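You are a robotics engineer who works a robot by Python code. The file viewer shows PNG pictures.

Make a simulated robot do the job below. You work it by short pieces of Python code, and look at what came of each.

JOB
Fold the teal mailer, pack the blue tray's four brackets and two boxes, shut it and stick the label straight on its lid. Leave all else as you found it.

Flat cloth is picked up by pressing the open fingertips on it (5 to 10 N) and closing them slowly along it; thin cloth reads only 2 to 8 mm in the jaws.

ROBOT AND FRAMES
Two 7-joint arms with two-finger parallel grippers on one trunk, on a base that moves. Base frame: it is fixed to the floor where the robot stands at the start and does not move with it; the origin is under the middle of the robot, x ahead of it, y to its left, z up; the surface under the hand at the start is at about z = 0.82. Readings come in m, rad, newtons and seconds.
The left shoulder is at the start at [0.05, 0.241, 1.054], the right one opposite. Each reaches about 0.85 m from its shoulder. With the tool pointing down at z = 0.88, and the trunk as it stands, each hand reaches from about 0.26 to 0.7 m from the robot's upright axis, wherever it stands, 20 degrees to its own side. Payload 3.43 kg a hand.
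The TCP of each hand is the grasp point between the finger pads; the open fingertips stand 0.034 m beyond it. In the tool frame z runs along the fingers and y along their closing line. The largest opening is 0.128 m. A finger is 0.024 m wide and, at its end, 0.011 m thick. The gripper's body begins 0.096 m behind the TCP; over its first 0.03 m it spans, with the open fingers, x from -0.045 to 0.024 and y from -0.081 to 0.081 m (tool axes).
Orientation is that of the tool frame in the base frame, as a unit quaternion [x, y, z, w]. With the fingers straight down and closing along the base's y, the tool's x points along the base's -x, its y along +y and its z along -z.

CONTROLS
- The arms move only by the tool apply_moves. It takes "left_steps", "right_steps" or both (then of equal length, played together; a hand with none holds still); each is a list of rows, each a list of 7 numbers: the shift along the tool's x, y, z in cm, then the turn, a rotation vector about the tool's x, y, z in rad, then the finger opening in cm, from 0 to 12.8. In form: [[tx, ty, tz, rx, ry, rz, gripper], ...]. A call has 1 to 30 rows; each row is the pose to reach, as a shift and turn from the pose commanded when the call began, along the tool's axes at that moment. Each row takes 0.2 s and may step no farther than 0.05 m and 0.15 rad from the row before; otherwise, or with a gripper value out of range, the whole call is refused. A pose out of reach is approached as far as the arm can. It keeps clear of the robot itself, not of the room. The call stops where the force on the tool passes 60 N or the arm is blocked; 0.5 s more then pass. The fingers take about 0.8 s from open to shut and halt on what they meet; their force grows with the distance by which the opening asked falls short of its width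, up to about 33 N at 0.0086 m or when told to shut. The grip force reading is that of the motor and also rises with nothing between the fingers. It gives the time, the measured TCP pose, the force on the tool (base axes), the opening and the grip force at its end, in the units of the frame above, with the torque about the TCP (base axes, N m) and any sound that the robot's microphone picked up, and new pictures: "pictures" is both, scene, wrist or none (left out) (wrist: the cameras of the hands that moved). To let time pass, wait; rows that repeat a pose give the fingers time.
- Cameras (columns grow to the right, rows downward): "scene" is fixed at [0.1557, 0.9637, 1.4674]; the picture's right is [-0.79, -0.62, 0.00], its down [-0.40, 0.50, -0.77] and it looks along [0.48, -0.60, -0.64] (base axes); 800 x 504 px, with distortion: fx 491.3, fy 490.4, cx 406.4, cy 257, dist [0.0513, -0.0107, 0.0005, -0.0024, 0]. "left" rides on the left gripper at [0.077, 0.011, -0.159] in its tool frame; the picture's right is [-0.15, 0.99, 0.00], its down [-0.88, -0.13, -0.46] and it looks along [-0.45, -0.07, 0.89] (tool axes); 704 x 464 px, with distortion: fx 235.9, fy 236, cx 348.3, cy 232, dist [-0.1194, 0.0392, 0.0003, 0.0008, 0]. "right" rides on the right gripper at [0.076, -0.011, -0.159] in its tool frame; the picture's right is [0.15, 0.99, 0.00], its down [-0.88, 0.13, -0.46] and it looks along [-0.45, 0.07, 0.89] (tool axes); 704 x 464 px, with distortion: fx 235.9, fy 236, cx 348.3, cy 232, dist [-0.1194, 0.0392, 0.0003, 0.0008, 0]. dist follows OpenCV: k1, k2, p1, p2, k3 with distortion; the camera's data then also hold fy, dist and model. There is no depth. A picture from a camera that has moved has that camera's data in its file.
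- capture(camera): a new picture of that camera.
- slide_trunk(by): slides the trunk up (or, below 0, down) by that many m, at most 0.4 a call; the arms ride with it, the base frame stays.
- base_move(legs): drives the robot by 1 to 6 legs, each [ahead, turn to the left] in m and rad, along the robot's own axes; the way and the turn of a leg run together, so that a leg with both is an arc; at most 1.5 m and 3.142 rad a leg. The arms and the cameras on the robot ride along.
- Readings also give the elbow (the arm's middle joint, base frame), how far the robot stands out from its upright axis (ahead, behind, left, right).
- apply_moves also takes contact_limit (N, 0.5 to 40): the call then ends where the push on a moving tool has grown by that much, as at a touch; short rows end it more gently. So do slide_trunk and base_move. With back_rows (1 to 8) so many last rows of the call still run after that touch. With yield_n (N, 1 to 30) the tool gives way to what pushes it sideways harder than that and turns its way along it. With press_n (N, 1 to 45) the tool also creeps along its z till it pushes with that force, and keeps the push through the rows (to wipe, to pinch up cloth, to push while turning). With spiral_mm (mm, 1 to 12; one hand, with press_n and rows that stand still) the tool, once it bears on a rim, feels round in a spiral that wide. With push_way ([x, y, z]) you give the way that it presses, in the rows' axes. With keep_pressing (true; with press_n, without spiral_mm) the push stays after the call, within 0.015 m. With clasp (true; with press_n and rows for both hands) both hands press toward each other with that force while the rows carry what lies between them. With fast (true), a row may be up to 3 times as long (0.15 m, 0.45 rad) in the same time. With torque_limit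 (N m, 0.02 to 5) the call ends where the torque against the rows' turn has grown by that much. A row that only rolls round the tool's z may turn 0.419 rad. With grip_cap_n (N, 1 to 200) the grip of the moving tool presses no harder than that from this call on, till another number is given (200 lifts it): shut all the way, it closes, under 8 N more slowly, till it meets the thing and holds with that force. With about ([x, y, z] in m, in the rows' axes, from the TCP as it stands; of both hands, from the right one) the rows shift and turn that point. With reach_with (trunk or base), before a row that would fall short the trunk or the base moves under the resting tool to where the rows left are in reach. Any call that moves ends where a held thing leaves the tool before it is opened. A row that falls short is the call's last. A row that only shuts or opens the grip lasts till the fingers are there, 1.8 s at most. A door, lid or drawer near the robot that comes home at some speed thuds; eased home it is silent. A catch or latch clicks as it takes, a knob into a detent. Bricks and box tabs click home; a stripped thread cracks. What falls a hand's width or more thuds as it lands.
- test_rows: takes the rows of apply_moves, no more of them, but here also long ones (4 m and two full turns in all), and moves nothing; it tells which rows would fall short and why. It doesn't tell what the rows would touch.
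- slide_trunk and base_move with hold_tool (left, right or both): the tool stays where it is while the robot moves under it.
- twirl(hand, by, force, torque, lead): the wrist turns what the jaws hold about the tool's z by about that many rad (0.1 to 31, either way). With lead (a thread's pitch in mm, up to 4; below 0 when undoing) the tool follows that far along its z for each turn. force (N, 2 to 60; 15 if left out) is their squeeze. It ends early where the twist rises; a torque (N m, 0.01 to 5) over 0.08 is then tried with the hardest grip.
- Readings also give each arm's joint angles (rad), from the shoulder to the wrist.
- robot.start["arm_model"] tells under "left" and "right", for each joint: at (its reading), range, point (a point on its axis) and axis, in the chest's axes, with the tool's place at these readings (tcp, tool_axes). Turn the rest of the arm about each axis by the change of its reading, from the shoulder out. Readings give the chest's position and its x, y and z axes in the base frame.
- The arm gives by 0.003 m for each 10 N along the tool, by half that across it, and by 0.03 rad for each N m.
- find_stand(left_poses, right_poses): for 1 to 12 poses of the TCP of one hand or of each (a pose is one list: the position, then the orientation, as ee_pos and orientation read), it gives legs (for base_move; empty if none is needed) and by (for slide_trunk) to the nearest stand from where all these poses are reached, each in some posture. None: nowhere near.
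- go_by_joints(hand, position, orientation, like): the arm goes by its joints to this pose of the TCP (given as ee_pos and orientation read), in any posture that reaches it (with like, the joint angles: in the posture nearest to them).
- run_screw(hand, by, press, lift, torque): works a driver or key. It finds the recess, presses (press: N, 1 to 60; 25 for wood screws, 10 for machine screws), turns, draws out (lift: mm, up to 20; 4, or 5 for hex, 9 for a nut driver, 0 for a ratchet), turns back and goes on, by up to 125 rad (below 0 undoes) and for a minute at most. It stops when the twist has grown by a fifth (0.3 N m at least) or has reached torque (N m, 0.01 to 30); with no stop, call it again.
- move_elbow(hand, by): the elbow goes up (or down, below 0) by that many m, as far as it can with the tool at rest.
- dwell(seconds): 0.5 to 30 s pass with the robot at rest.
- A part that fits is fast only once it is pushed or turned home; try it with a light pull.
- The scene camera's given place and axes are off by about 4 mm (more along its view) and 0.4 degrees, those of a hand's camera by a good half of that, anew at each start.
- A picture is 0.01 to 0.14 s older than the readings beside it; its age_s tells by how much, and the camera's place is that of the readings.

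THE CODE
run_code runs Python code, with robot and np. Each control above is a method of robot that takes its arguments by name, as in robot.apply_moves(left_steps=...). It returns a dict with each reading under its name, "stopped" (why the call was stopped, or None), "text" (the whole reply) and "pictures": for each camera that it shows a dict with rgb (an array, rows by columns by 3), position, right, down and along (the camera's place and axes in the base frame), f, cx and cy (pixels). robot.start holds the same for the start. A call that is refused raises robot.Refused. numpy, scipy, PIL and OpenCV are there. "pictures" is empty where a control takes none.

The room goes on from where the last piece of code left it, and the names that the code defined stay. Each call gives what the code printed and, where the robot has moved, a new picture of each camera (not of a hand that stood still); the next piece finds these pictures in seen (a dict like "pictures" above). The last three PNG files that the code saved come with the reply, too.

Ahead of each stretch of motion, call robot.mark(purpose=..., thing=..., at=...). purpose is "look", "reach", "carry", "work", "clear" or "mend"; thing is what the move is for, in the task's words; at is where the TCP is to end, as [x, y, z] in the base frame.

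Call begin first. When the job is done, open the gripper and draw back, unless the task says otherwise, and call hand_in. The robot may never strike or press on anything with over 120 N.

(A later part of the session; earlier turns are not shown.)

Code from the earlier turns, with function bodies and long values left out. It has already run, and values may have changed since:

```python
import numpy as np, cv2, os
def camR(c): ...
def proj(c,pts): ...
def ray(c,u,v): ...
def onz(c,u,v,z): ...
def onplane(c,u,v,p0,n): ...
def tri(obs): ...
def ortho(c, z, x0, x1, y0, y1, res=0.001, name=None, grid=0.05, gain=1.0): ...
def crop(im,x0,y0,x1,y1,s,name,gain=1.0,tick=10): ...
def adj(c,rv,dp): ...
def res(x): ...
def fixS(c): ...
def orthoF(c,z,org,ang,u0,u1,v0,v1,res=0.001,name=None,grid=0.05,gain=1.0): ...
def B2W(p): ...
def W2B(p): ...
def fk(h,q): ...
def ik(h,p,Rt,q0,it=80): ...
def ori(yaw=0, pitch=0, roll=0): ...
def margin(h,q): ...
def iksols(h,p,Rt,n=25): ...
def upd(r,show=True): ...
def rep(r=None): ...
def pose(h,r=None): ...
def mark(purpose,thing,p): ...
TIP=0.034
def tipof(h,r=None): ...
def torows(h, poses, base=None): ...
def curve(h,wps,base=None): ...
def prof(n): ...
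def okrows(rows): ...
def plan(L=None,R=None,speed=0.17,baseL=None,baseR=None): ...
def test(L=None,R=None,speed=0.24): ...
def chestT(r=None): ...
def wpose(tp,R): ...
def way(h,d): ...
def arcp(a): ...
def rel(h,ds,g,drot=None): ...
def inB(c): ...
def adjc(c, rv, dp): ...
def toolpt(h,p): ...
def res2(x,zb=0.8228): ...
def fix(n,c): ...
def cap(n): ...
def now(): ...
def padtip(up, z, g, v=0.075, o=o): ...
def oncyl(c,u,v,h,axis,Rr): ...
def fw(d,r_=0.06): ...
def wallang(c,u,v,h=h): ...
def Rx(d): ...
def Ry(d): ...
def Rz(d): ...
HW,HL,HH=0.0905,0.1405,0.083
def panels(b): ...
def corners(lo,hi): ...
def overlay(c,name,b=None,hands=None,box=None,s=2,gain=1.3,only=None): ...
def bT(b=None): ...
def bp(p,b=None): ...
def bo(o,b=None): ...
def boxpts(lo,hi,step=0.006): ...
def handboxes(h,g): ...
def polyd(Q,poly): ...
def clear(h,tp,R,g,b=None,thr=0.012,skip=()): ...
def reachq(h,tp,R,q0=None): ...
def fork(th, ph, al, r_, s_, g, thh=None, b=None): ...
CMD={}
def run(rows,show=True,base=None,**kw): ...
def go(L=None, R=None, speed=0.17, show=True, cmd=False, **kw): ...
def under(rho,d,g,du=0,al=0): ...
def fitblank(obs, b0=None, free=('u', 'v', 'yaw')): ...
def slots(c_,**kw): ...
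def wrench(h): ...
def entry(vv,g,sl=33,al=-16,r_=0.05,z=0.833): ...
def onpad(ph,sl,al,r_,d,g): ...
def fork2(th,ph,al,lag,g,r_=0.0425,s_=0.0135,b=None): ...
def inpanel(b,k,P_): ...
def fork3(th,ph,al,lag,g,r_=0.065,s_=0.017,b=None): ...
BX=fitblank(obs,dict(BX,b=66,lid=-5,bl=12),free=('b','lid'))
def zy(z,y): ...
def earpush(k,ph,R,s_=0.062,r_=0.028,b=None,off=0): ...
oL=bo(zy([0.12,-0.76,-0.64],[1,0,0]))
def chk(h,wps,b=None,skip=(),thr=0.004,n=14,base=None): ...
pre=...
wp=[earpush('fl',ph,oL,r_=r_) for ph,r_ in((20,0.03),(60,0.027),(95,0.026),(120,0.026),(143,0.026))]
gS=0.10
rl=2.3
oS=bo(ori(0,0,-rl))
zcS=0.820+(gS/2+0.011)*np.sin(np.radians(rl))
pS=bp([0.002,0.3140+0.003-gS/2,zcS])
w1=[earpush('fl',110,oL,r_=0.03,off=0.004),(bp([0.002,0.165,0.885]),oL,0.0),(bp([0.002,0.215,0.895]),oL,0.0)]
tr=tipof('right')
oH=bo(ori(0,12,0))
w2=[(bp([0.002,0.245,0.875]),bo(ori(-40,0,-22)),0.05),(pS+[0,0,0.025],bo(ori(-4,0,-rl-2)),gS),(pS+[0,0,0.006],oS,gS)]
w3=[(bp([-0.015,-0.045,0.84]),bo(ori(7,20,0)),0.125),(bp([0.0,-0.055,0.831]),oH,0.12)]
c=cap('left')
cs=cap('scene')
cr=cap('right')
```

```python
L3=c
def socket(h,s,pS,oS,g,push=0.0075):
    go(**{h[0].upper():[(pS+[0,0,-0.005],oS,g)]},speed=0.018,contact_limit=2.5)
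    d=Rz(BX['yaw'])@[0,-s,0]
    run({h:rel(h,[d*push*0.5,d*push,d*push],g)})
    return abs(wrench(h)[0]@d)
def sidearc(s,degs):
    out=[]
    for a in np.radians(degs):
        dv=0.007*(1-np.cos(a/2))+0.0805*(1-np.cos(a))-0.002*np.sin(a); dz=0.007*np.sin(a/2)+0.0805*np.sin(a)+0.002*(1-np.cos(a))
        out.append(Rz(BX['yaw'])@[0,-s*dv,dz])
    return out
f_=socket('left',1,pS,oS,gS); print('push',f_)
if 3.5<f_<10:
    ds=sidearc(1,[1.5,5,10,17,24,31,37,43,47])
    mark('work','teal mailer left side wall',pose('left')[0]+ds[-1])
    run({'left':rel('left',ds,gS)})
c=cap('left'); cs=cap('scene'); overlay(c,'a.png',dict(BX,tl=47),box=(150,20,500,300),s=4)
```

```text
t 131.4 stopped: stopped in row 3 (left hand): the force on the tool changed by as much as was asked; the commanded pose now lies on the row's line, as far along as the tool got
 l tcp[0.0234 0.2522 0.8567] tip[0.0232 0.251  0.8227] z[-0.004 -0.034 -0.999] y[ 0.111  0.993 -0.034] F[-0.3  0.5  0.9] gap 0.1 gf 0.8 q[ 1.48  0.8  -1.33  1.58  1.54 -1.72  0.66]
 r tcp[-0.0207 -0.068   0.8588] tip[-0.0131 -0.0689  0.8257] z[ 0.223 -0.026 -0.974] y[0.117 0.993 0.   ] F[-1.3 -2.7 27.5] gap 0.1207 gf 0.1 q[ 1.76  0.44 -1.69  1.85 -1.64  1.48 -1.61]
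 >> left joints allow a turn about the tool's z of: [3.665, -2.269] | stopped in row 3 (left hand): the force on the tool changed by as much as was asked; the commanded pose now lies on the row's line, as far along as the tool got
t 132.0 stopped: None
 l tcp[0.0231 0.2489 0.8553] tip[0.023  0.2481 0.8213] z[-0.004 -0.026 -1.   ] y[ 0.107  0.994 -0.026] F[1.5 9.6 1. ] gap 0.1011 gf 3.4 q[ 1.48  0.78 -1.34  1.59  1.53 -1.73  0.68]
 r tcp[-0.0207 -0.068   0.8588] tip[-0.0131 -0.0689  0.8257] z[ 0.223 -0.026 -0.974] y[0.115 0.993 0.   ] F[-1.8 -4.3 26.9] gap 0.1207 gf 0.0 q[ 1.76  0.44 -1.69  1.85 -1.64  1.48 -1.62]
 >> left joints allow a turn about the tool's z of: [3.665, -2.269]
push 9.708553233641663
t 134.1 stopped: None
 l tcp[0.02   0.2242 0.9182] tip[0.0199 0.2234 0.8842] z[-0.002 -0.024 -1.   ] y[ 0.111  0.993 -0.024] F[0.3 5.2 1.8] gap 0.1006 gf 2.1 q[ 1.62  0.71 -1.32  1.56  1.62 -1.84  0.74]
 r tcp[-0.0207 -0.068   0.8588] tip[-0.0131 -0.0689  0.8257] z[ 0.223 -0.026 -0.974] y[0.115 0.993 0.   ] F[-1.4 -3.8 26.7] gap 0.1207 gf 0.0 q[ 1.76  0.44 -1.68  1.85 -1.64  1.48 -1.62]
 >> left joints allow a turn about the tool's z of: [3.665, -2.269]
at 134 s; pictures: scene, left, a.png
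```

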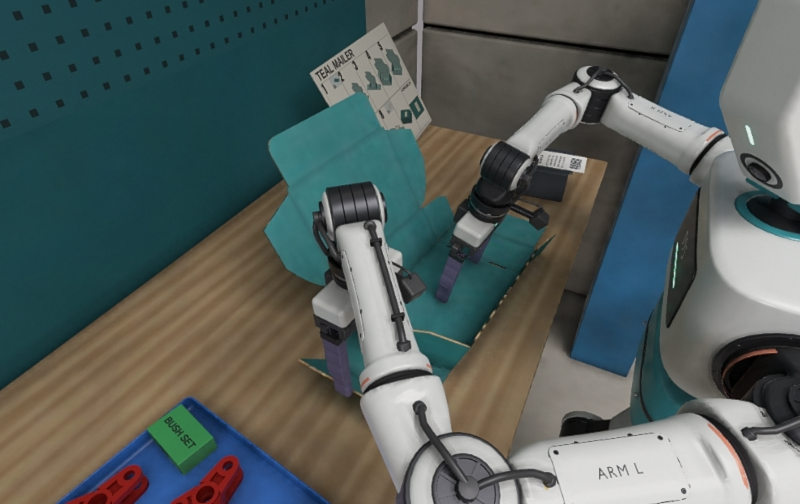

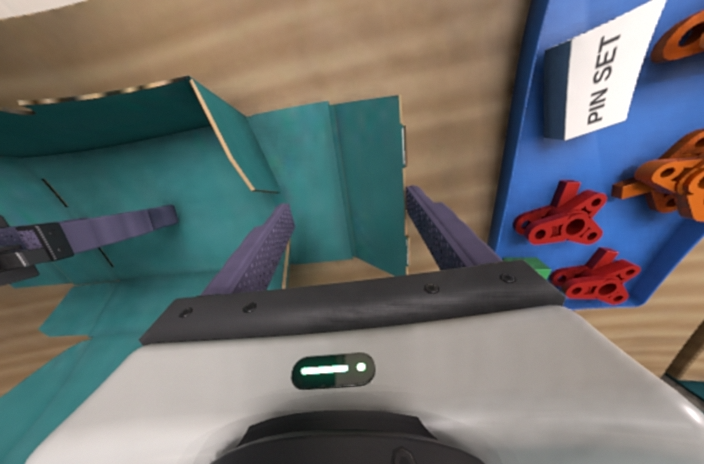

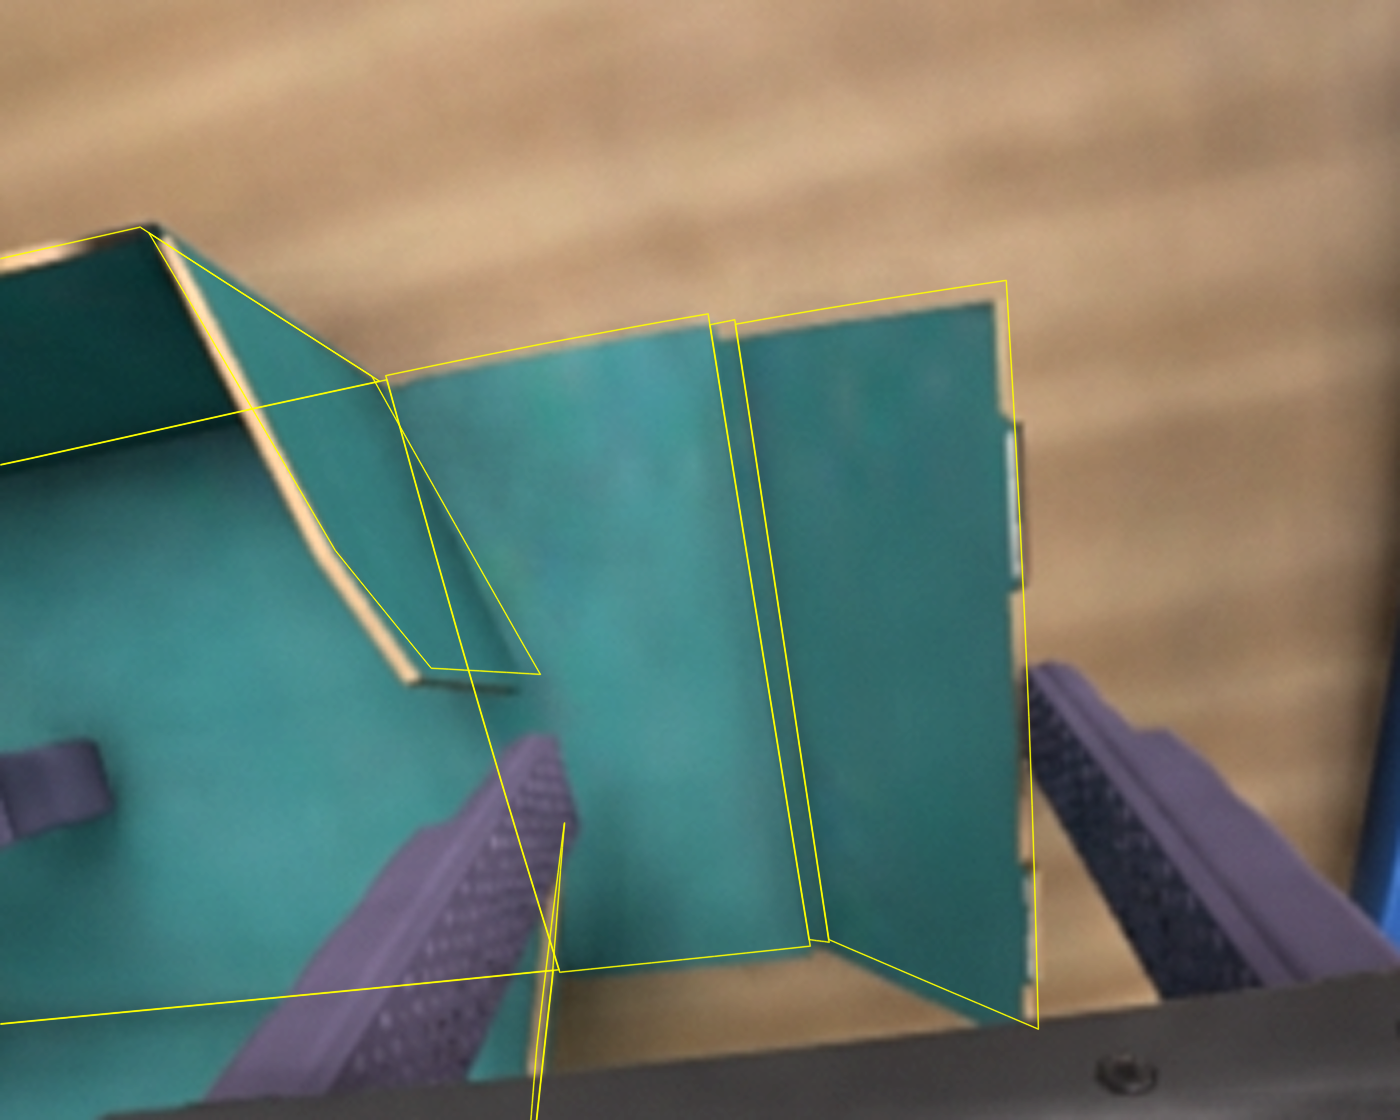

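```python
L4=c
def sidept(be,ps,r_):
    # point on the inner wall's outer face: (distance out from the middle, height)
    e=lambda d:np.array([np.cos(np.radians(d)),np.sin(np.radians(d))])
    P_=np.array([HL+0.002,0.823])+0.084*e(be)+0.007*e(be+ps/2)+r_*e(be+ps)
    return P_+0.003*e(be+ps-90)
def sidehand(s,E,rho,g,back=True,u0=0.002):
    # E: the inner finger's back edge (or pad edge)
    R=ori(0,0,-s*rho); yo=s*R[:,1]
    tp=np.array([u0,s*E[0],E[1]])+yo*(g/2+(0.011 if back else 0))
    return (bp(tp),bo(R),g)
def raise_wps(s):
    return [sidehand(s,(0.301,0.846),40,0.0)]+[sidehand(s,sidept(be,ps,r_),rho,g_) for be,ps,r_,rho,g_ in((14,37,0.066,40,0.0),(35,41,0.058,42,0.015),(60,43,0.053,44,0.045),(80,45,0.05,45,0.07),(90,48,0.05,45,0.076))]
tl=tipof('left')
pre=[(tl+Rz(BX['yaw'])@[0,0.03,0.008],bo(ori(0,0,-8)),0.085),sidehand(1,(0.315,0.878),28,0.02),sidehand(1,(0.322,0.848),40,0.0)]
chk('left',pre,dict(BX,tl=25),thr=0.006)
for w,(be,ps) in zip(raise_wps(1),((0,25),(14,37),(35,41),(60,43),(80,45),(90,48))):
    print(np.round(w[0],3),round(reachq('left',w[0],w[1])[1],4),clear('left',*w,dict(BX,sl=be,tl=ps),thr=0.008))
mark('reach','teal mailer left side wall',pre[-1][0]-TIP*pre[-1][1][:,2])
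go(L=pre,speed=0.15,cmd=True)
c=cap('left'); overlay(c,'a.png',dict(BX,tl=25),box=(150,20,500,300),s=4)
```

```text
[0.029 0.292 0.839] 0.0001 [('tip-1', 'tl', 2)]
[0.026 0.265 0.889] 0.0 [('tip-1', 'tl', 0)]
[0.022 0.229 0.92 ] 0.0002 [('tip-1', 'tl', 0), ('fin-1', 'tl', 8)]
[0.017 0.184 0.932] 0.0002 [('tip-1', 'tl', 0)]
[0.012 0.145 0.923] 0.0 [('tip-1', 'tl', 0)]
[0.01  0.123 0.914] 0.0 [('tip-1', 'tl', 0)]
t 136.6 stopped: None
 l tcp[0.0341 0.3362 0.8649] tip[0.0318 0.3144 0.8389] z[-0.07  -0.641 -0.764] y[ 0.087  0.759 -0.645] F[0.1 0.5 0. ] gap 0.0 gf 24.8 q[ 1.29  0.98 -1.12  1.11  2.04 -1.68  0.05]
 r tcp[-0.0207 -0.068   0.8588] tip[-0.0131 -0.0689  0.8257] z[ 0.223 -0.026 -0.974] y[0.117 0.993 0.   ] F[-0.7 -4.  28. ] gap 0.1207 gf 0.0 q[ 1.76  0.44 -1.69  1.85 -1.64  1.48 -1.61]
 >> left joints allow a turn about the tool's z of: [2.967, -2.967]
at 137 s; pictures: scene, left, a.png
```

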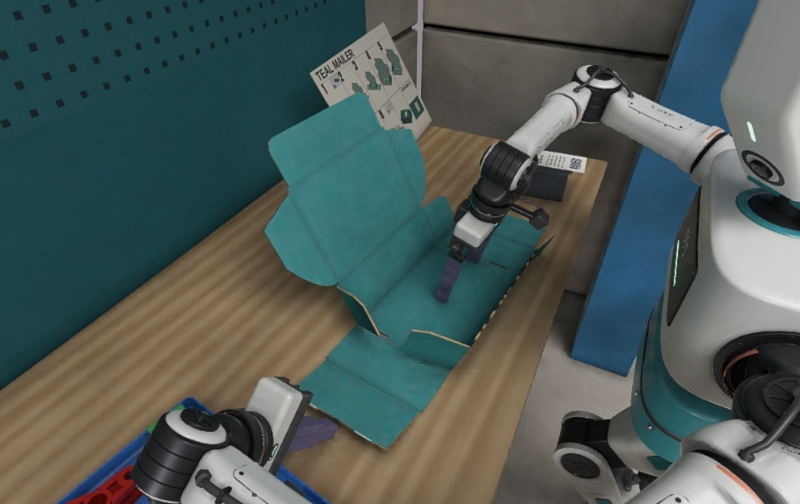

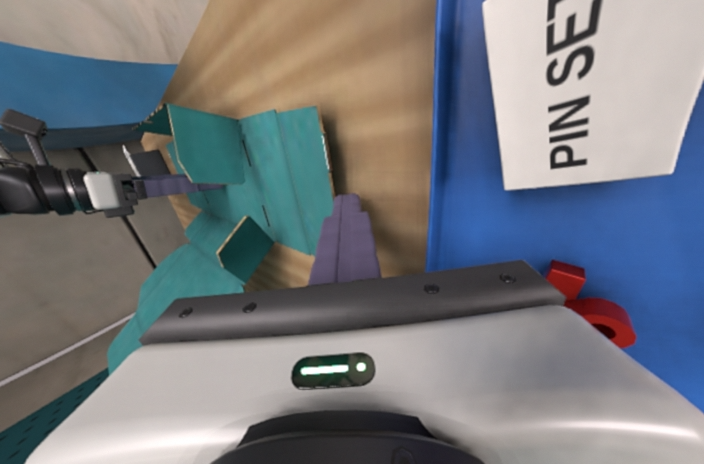

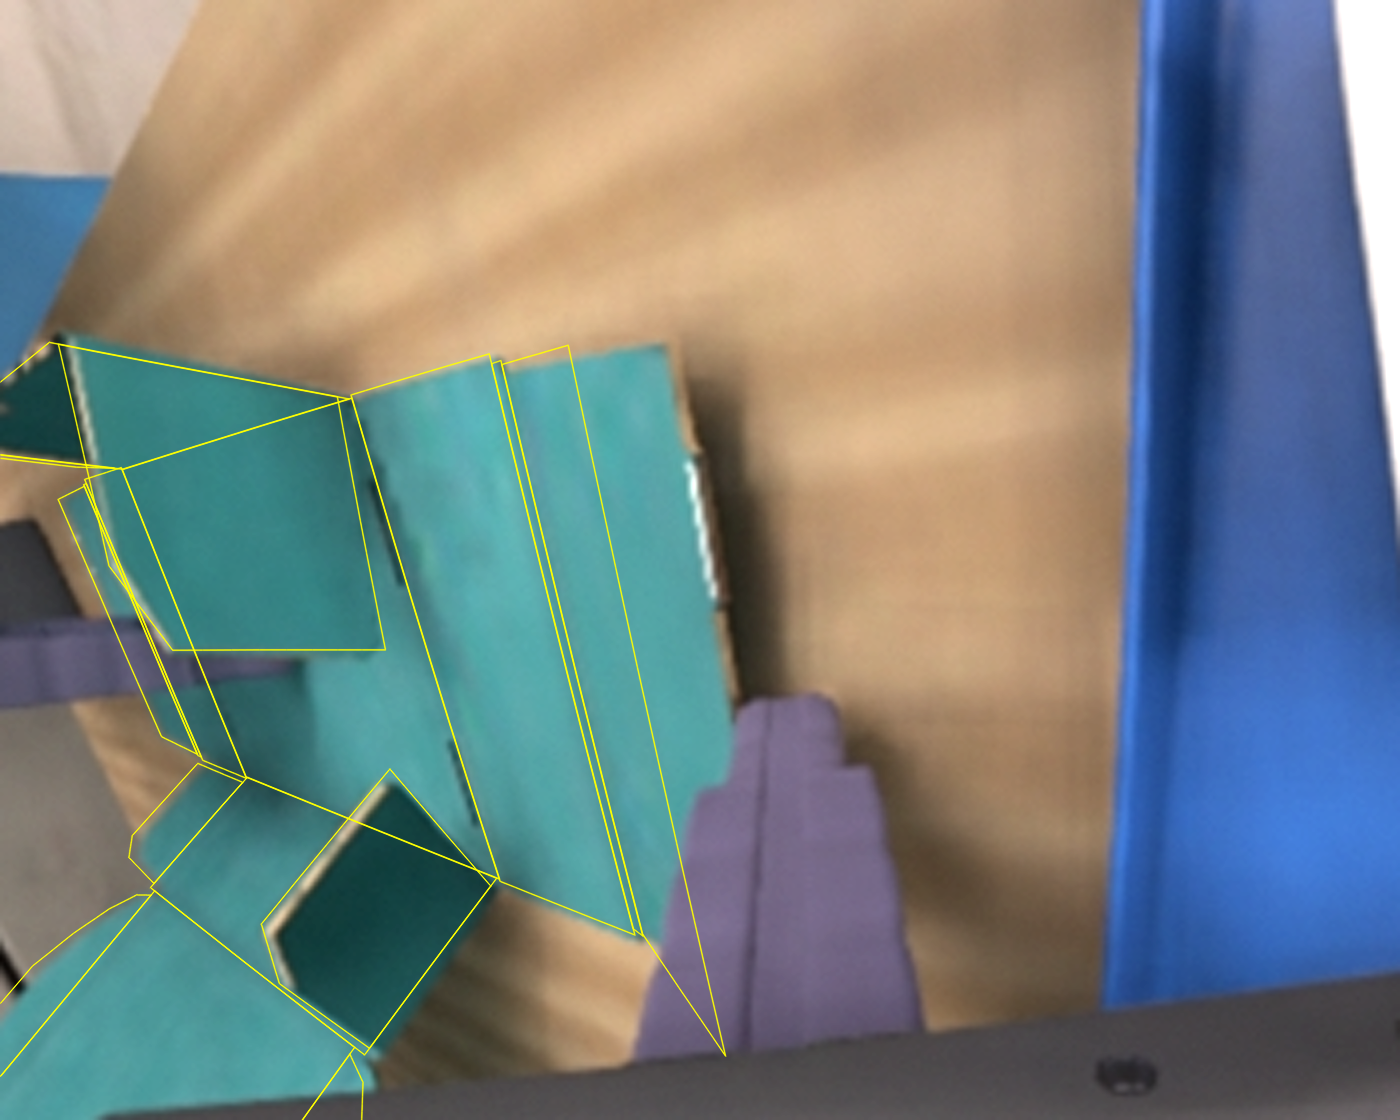

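```python
cs=cap('scene'); cl=cap('left'); cr=cap('right')
from PIL import Image
print(type(cs), cs.keys() if hasattr(cs,'keys') else '')
Image.fromarray(cs['rgb']).resize((1600,1008),Image.LANCZOS).save('s.png')
Image.fromarray(cl['rgb']).resize((1408,928),Image.LANCZOS).save('l.png')
Image.fromarray(cr['rgb']).resize((1408,928),Image.LANCZOS).save('r.png')
print(BX)
import inspect
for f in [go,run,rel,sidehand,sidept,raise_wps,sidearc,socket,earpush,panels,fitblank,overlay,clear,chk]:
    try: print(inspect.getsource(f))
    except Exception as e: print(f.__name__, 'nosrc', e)
```

```text
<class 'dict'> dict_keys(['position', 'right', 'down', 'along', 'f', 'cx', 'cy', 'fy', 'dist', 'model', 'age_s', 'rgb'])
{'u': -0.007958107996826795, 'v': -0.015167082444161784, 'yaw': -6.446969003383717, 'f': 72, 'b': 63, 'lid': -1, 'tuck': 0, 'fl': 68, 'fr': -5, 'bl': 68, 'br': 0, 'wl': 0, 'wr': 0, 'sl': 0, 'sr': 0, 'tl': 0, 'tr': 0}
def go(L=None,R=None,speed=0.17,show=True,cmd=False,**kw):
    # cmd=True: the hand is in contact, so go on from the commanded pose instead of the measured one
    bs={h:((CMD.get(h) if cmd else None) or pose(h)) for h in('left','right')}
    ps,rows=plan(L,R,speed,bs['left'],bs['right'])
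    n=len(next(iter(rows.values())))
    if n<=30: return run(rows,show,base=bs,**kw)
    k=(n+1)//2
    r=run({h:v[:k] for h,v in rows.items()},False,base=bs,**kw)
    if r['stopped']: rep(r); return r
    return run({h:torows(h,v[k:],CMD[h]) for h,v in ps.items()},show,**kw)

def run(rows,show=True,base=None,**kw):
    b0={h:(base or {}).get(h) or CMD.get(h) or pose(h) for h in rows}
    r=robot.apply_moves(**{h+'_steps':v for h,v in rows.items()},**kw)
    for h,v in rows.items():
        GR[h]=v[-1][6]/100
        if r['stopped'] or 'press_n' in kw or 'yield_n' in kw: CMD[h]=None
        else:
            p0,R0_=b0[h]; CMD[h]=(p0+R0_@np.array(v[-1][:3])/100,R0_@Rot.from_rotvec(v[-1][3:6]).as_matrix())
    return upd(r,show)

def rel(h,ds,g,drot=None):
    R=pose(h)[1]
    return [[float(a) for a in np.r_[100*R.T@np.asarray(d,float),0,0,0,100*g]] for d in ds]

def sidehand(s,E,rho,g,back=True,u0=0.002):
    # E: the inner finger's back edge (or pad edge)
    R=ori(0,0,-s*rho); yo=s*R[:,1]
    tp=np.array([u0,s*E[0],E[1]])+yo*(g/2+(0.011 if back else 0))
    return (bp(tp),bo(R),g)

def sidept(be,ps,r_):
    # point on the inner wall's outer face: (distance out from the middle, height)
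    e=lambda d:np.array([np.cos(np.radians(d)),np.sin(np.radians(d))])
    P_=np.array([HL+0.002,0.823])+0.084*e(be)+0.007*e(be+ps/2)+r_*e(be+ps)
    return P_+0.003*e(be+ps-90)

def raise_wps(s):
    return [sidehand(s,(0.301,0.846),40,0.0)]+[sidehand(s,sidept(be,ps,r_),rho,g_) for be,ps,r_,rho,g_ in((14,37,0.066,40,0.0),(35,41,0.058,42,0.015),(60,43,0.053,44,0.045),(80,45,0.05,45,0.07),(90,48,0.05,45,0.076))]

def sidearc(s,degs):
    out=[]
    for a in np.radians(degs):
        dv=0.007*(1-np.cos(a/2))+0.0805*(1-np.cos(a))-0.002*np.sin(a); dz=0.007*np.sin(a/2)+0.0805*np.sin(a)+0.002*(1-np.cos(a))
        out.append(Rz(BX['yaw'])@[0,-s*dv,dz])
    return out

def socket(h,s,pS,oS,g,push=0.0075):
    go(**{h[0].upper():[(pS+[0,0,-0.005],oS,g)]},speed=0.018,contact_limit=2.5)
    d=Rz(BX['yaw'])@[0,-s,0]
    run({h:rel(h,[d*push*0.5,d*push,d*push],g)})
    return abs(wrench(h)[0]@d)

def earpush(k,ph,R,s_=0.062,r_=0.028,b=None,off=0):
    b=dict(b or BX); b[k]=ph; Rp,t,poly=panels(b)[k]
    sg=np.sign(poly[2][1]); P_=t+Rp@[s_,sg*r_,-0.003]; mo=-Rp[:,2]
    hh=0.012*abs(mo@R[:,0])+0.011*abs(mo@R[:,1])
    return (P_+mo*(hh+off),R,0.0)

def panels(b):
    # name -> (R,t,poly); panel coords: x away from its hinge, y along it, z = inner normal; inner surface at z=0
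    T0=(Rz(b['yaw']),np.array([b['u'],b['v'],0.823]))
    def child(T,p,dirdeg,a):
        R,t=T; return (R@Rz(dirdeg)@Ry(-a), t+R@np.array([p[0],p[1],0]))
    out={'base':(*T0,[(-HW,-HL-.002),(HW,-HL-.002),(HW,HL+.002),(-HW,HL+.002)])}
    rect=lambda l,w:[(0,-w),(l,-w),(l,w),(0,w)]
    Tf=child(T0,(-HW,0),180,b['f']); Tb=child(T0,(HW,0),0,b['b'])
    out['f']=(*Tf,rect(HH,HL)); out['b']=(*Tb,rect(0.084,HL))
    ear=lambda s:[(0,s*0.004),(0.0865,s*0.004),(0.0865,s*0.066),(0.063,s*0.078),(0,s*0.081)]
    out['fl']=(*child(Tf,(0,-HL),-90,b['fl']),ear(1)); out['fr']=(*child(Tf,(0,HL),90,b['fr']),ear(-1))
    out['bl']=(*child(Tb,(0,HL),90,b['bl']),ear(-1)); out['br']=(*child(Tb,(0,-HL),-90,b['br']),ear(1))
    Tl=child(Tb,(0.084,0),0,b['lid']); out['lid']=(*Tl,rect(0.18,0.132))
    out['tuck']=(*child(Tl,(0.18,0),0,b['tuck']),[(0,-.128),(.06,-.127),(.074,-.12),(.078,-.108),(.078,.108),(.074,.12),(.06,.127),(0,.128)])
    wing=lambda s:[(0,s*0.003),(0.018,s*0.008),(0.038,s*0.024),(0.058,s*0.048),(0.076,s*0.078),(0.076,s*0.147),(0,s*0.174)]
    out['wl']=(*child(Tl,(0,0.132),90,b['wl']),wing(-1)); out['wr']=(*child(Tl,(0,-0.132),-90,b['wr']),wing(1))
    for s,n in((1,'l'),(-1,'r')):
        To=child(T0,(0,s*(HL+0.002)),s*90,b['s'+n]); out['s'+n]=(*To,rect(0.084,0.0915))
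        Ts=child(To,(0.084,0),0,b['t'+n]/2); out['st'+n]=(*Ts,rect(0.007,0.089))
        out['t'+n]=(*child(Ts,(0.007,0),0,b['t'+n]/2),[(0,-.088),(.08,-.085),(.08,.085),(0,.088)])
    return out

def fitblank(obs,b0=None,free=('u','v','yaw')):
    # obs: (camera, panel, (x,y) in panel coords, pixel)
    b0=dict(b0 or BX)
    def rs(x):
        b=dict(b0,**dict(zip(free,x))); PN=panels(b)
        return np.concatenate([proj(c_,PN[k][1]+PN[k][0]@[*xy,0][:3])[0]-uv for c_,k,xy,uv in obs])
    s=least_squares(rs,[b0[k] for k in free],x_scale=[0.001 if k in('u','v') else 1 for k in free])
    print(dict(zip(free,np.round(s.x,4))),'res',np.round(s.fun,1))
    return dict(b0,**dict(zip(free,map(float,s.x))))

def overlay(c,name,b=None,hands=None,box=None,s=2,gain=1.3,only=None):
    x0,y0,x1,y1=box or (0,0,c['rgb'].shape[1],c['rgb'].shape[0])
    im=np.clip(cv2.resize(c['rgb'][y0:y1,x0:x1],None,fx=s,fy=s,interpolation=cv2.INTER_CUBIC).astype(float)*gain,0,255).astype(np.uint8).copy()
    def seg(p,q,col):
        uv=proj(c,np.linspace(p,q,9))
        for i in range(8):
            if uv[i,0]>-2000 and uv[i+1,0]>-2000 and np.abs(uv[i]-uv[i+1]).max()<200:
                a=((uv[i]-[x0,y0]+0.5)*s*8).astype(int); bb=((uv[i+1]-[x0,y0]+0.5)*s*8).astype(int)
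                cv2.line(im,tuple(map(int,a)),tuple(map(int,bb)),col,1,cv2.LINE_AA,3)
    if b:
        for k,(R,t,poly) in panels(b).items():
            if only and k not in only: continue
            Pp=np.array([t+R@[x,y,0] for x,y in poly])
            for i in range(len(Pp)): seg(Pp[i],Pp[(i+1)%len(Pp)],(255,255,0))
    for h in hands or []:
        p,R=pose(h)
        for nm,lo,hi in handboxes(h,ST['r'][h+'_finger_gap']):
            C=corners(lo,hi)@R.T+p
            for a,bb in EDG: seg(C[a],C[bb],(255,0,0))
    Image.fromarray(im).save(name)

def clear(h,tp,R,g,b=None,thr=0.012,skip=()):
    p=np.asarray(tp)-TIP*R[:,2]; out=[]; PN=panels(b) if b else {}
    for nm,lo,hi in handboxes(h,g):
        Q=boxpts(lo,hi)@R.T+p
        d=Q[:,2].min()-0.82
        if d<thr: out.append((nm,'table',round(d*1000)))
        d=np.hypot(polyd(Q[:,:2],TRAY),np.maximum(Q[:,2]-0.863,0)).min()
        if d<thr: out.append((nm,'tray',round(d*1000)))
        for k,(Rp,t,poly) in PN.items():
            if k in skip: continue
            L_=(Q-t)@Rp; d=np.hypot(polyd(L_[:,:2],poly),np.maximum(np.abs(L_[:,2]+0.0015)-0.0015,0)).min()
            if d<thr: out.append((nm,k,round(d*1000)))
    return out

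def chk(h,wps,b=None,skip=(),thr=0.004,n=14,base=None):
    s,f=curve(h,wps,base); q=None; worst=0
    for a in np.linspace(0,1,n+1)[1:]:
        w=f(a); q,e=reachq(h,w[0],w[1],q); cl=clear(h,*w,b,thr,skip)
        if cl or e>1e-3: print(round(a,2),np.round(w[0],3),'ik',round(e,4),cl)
at 137 s; pictures: s.png, l.png, r.png
```

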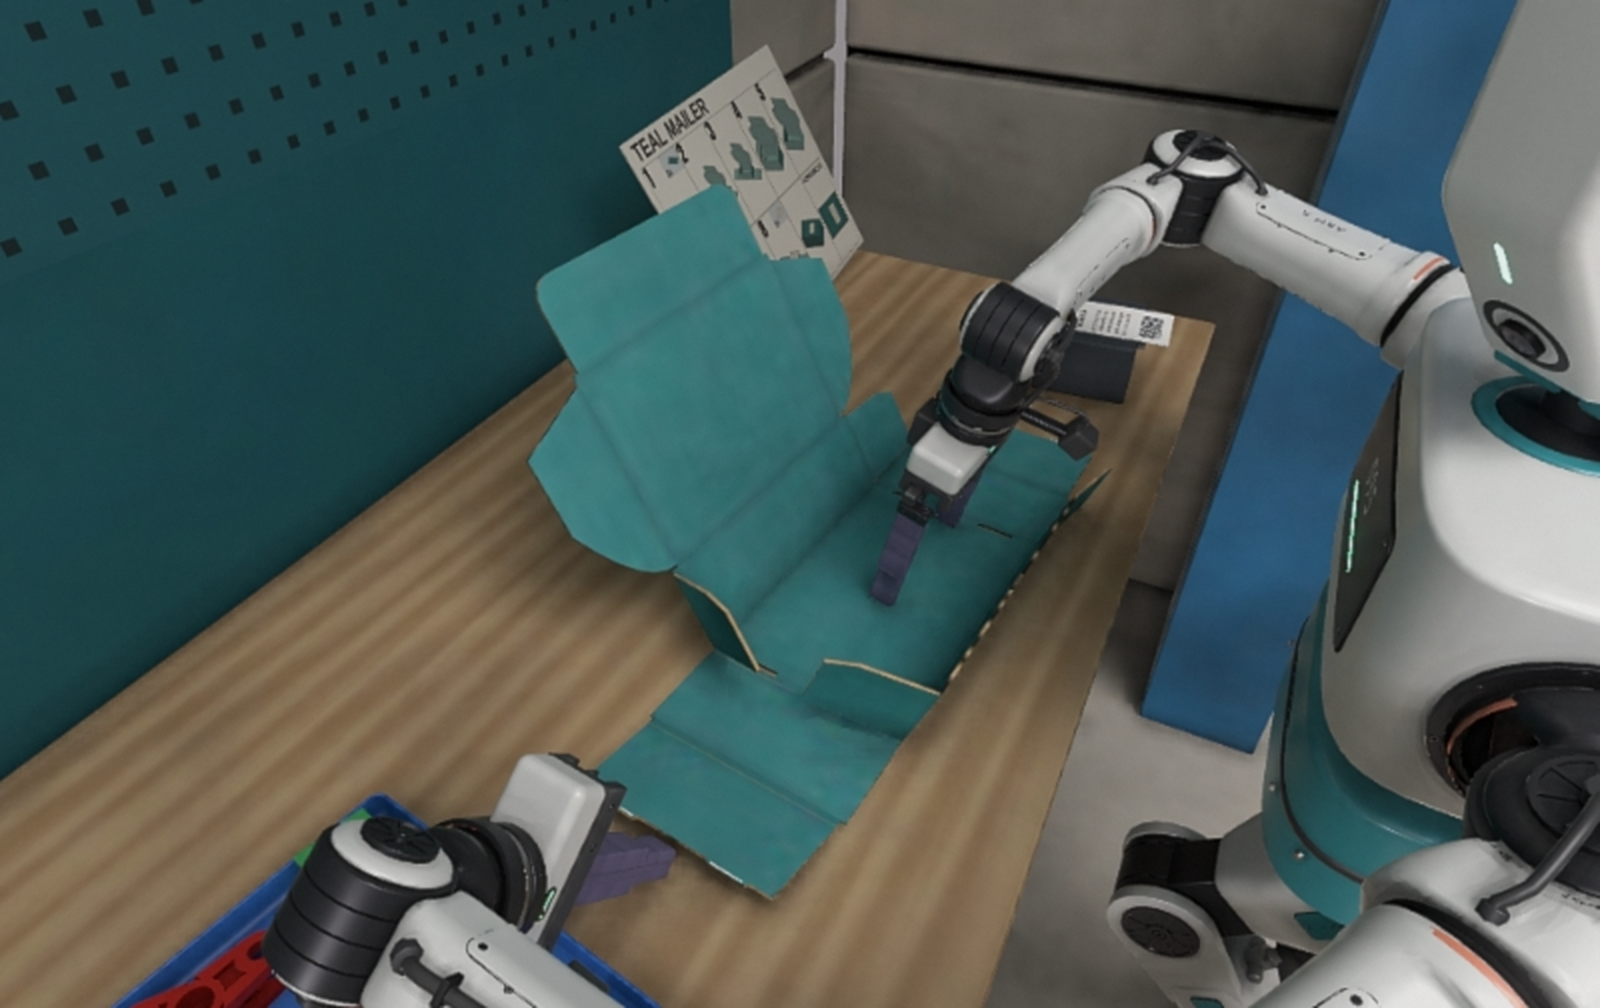

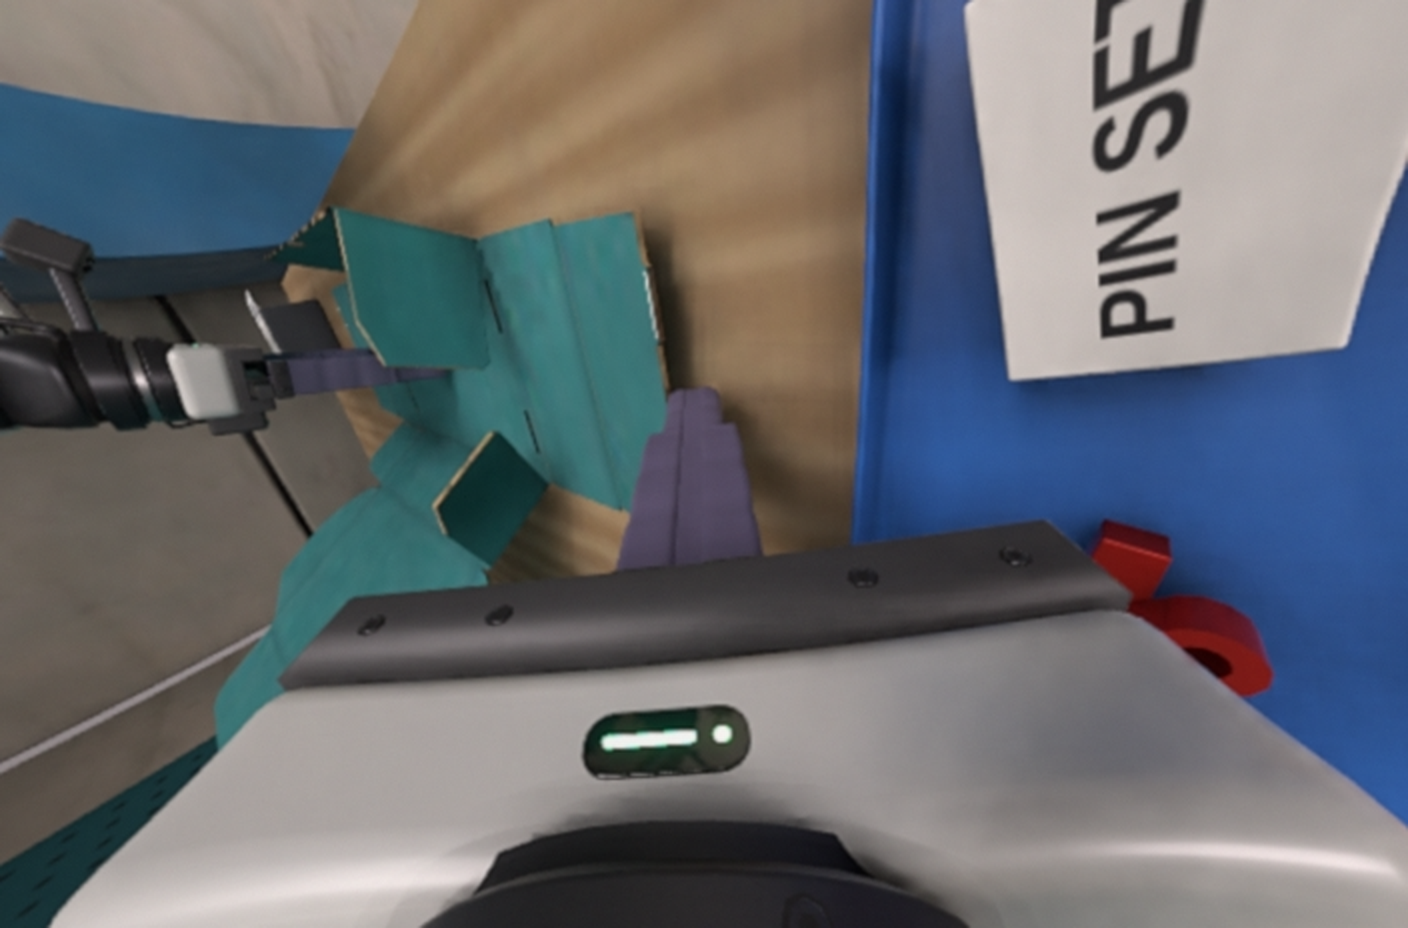

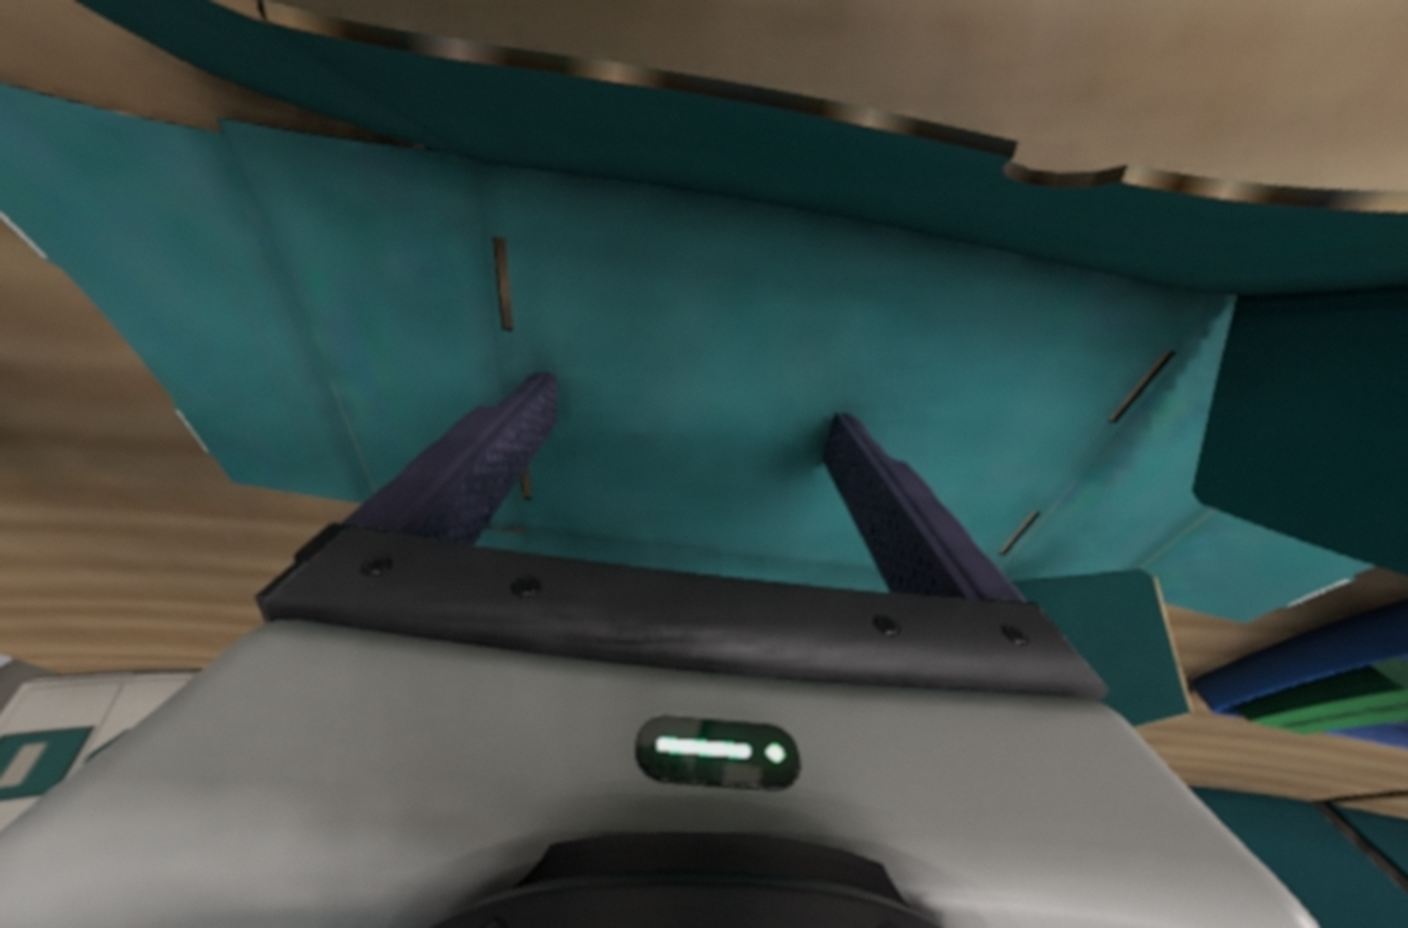

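```python
obs=[(cl,'tl',(0.08,0.085),(316.8,105.8)),(cs,'tl',(0.08,0.085),(386.2,447.8))]
for sg in (1,-1):
    b=dict(BX,tl=12); Rp,t,poly=panels(b)['tl']; print(sg,np.round(t+Rp@[0.08,sg*0.085,0],3), proj(cl,t+Rp@[0.08,sg*0.085,0]), proj(cs,t+Rp@[0.08,sg*0.085,0]), proj(cr,t+Rp@[0.08,sg*0.085,0]))
print(tri([(cl,316.8,105.8),(cs,386.2,447.8)]))
b=fitblank(obs,dict(BX,tl=12),('tl',))
b2=fitblank(obs,dict(BX,tl=12),('tl','sl'))
overlay(cl,'l.png',b,['left'],box=(130,80,400,300),s=5)
overlay(cs,'s.png',b,['left'],box=(260,270,500,470),s=5)
overlay(cr,'r.png',b,None,box=(480,130,704,380),s=4,gain=2)
```

```text
1 [-0.057  0.304  0.84 ] [[313.9999 102.4815]] [[387.0094 448.9145]] [[-10000. -10000.]]
-1 [0.112 0.285 0.84 ] [[345.868  275.8459]] [[291.7184 390.9379]] [[622.9364 309.2815]]
(array([-0.0549,  0.3015,  0.8361]), [array([-0.2,  0.4]), array([0.1, 0.3])])
{'tl': np.float64(11.0102)} res [-1.3 -3.5  0.7  1.8]
{'tl': np.float64(22.3412), 'sl': np.float64(-6.2346)} res [-1.  -3.3  1.6  1.4]
at 137 s; pictures: l.png, s.png, r.png
```

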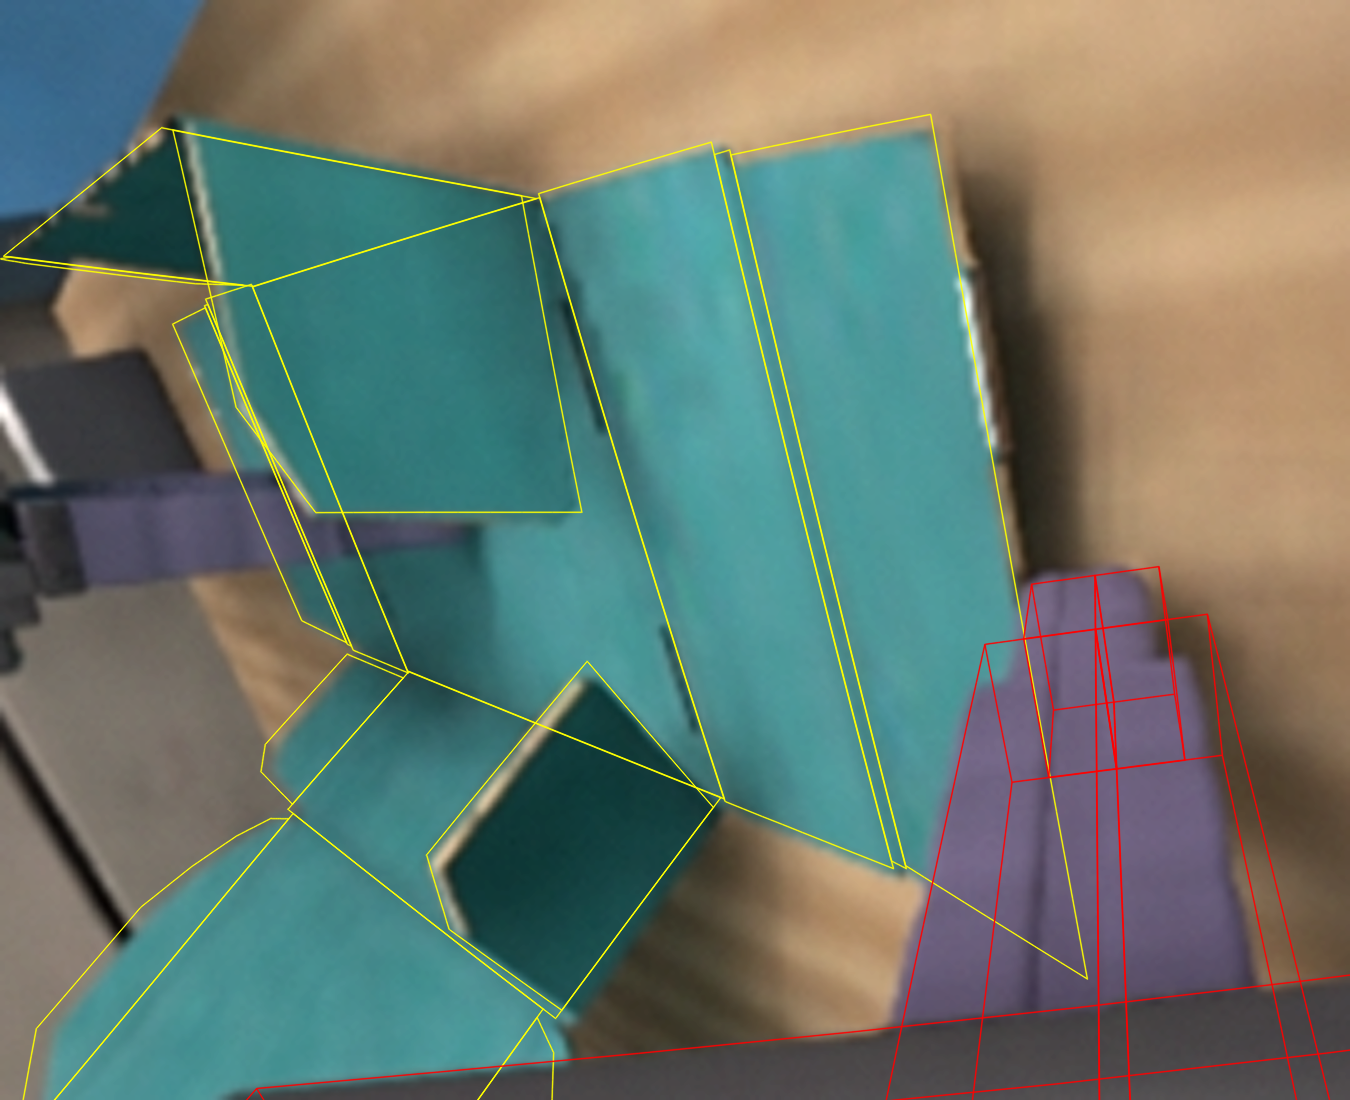

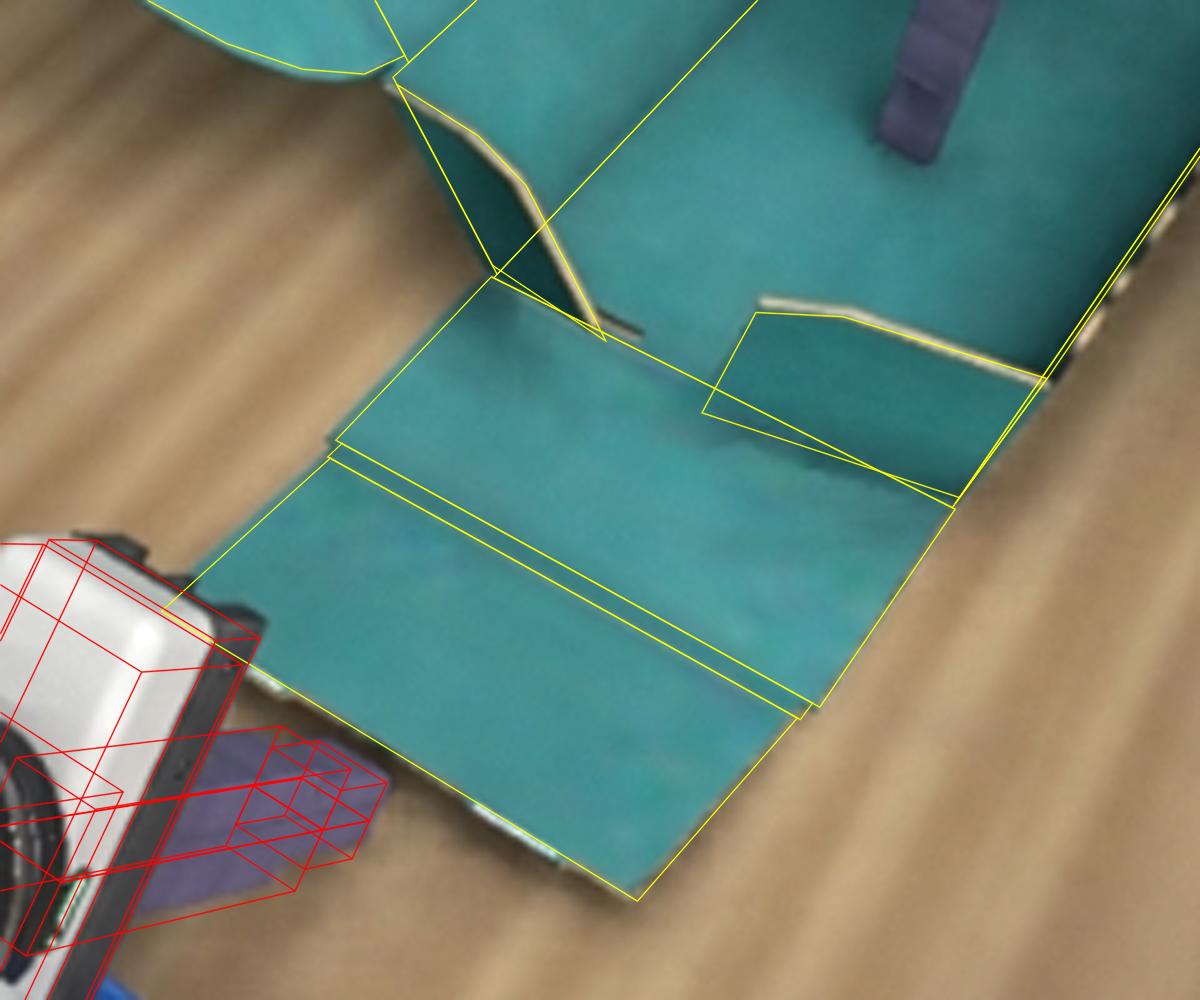

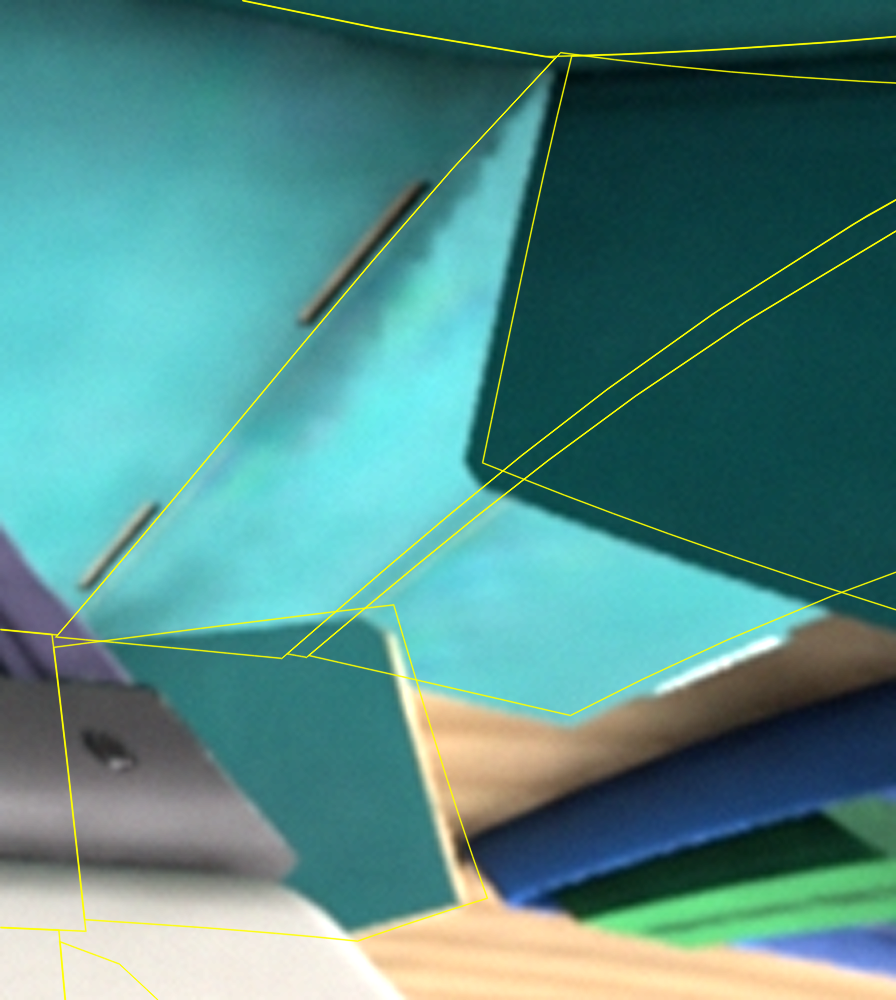

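```python
BX['tl']=11
def entry_wps(s):
    return [sidehand(s,E,rho,0.0) for E,rho in (((0.320,0.8335),32),((0.309,0.8322),32),((0.301,0.836),37),((0.294,0.850),40))]
w=entry_wps(1)
chk('left',w,BX,thr=0.001,n=12)
mark('work','left side wall of the mailer',w[-1][0]-TIP*w[-1][1][:,2])
r=go(L=w,speed=0.025,contact_limit=8)
c=cap('left'); overlay(c,'l.png',dict(BX,tl=25),['left'],box=(130,80,400,300),s=4)
c=cap('scene'); overlay(c,'s.png',dict(BX,tl=25),None,box=(260,270,500,470),s=4)
```

```text
0.58 [0.03  0.3   0.826] ik 0.0001 [('tip+1', 'table', 1), ('tip-1', 'tl', 0)]
0.67 [0.029 0.297 0.827] ik 0.0001 [('tip+1', 'table', 1), ('tip-1', 'tl', 0)]
0.75 [0.029 0.295 0.828] ik 0.0002 [('tip-1', 'tl', 0)]
0.83 [0.029 0.293 0.829] ik 0.0002 [('tip-1', 'tl', 0)]
0.92 [0.028 0.289 0.834] ik 0.0001 [('tip+1', 'tl', 0), ('tip-1', 'tl', 0)]
1.0 [0.028 0.285 0.843] ik 0.0001 [('tip+1', 'tl', 0)]
t 140.0 stopped: stopped in row 14 (left hand): the force on the tool changed by as much as was asked; the commanded pose now lies on the row's line, as far along as the tool got
 l tcp[0.0319 0.3197 0.8563] tip[0.0298 0.3019 0.8274] z[-0.06  -0.524 -0.849] y[ 0.092  0.844 -0.528] F[0.2 3.3 1.1] gap 0.0 gf 24.4 q[ 1.31  0.98 -1.15  1.25  1.92 -1.64  0.18]
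 r tcp[-0.0207 -0.068   0.8588] tip[-0.0131 -0.0689  0.8257] z[ 0.223 -0.026 -0.974] y[0.117 0.993 0.   ] F[-0.8 -3.7 28.7] gap 0.1207 gf 0.0 q[ 1.76  0.44 -1.69  1.85 -1.64  1.48 -1.61]
 >> left joints allow a turn about the tool's z of: [3.142, -2.793] | stopped in row 14 (left hand): the force on the tool changed by as much as was asked; the commanded pose now lies on the row's line, as far along as the tool got
at 140 s; pictures: scene, left, l.png, s.png
```

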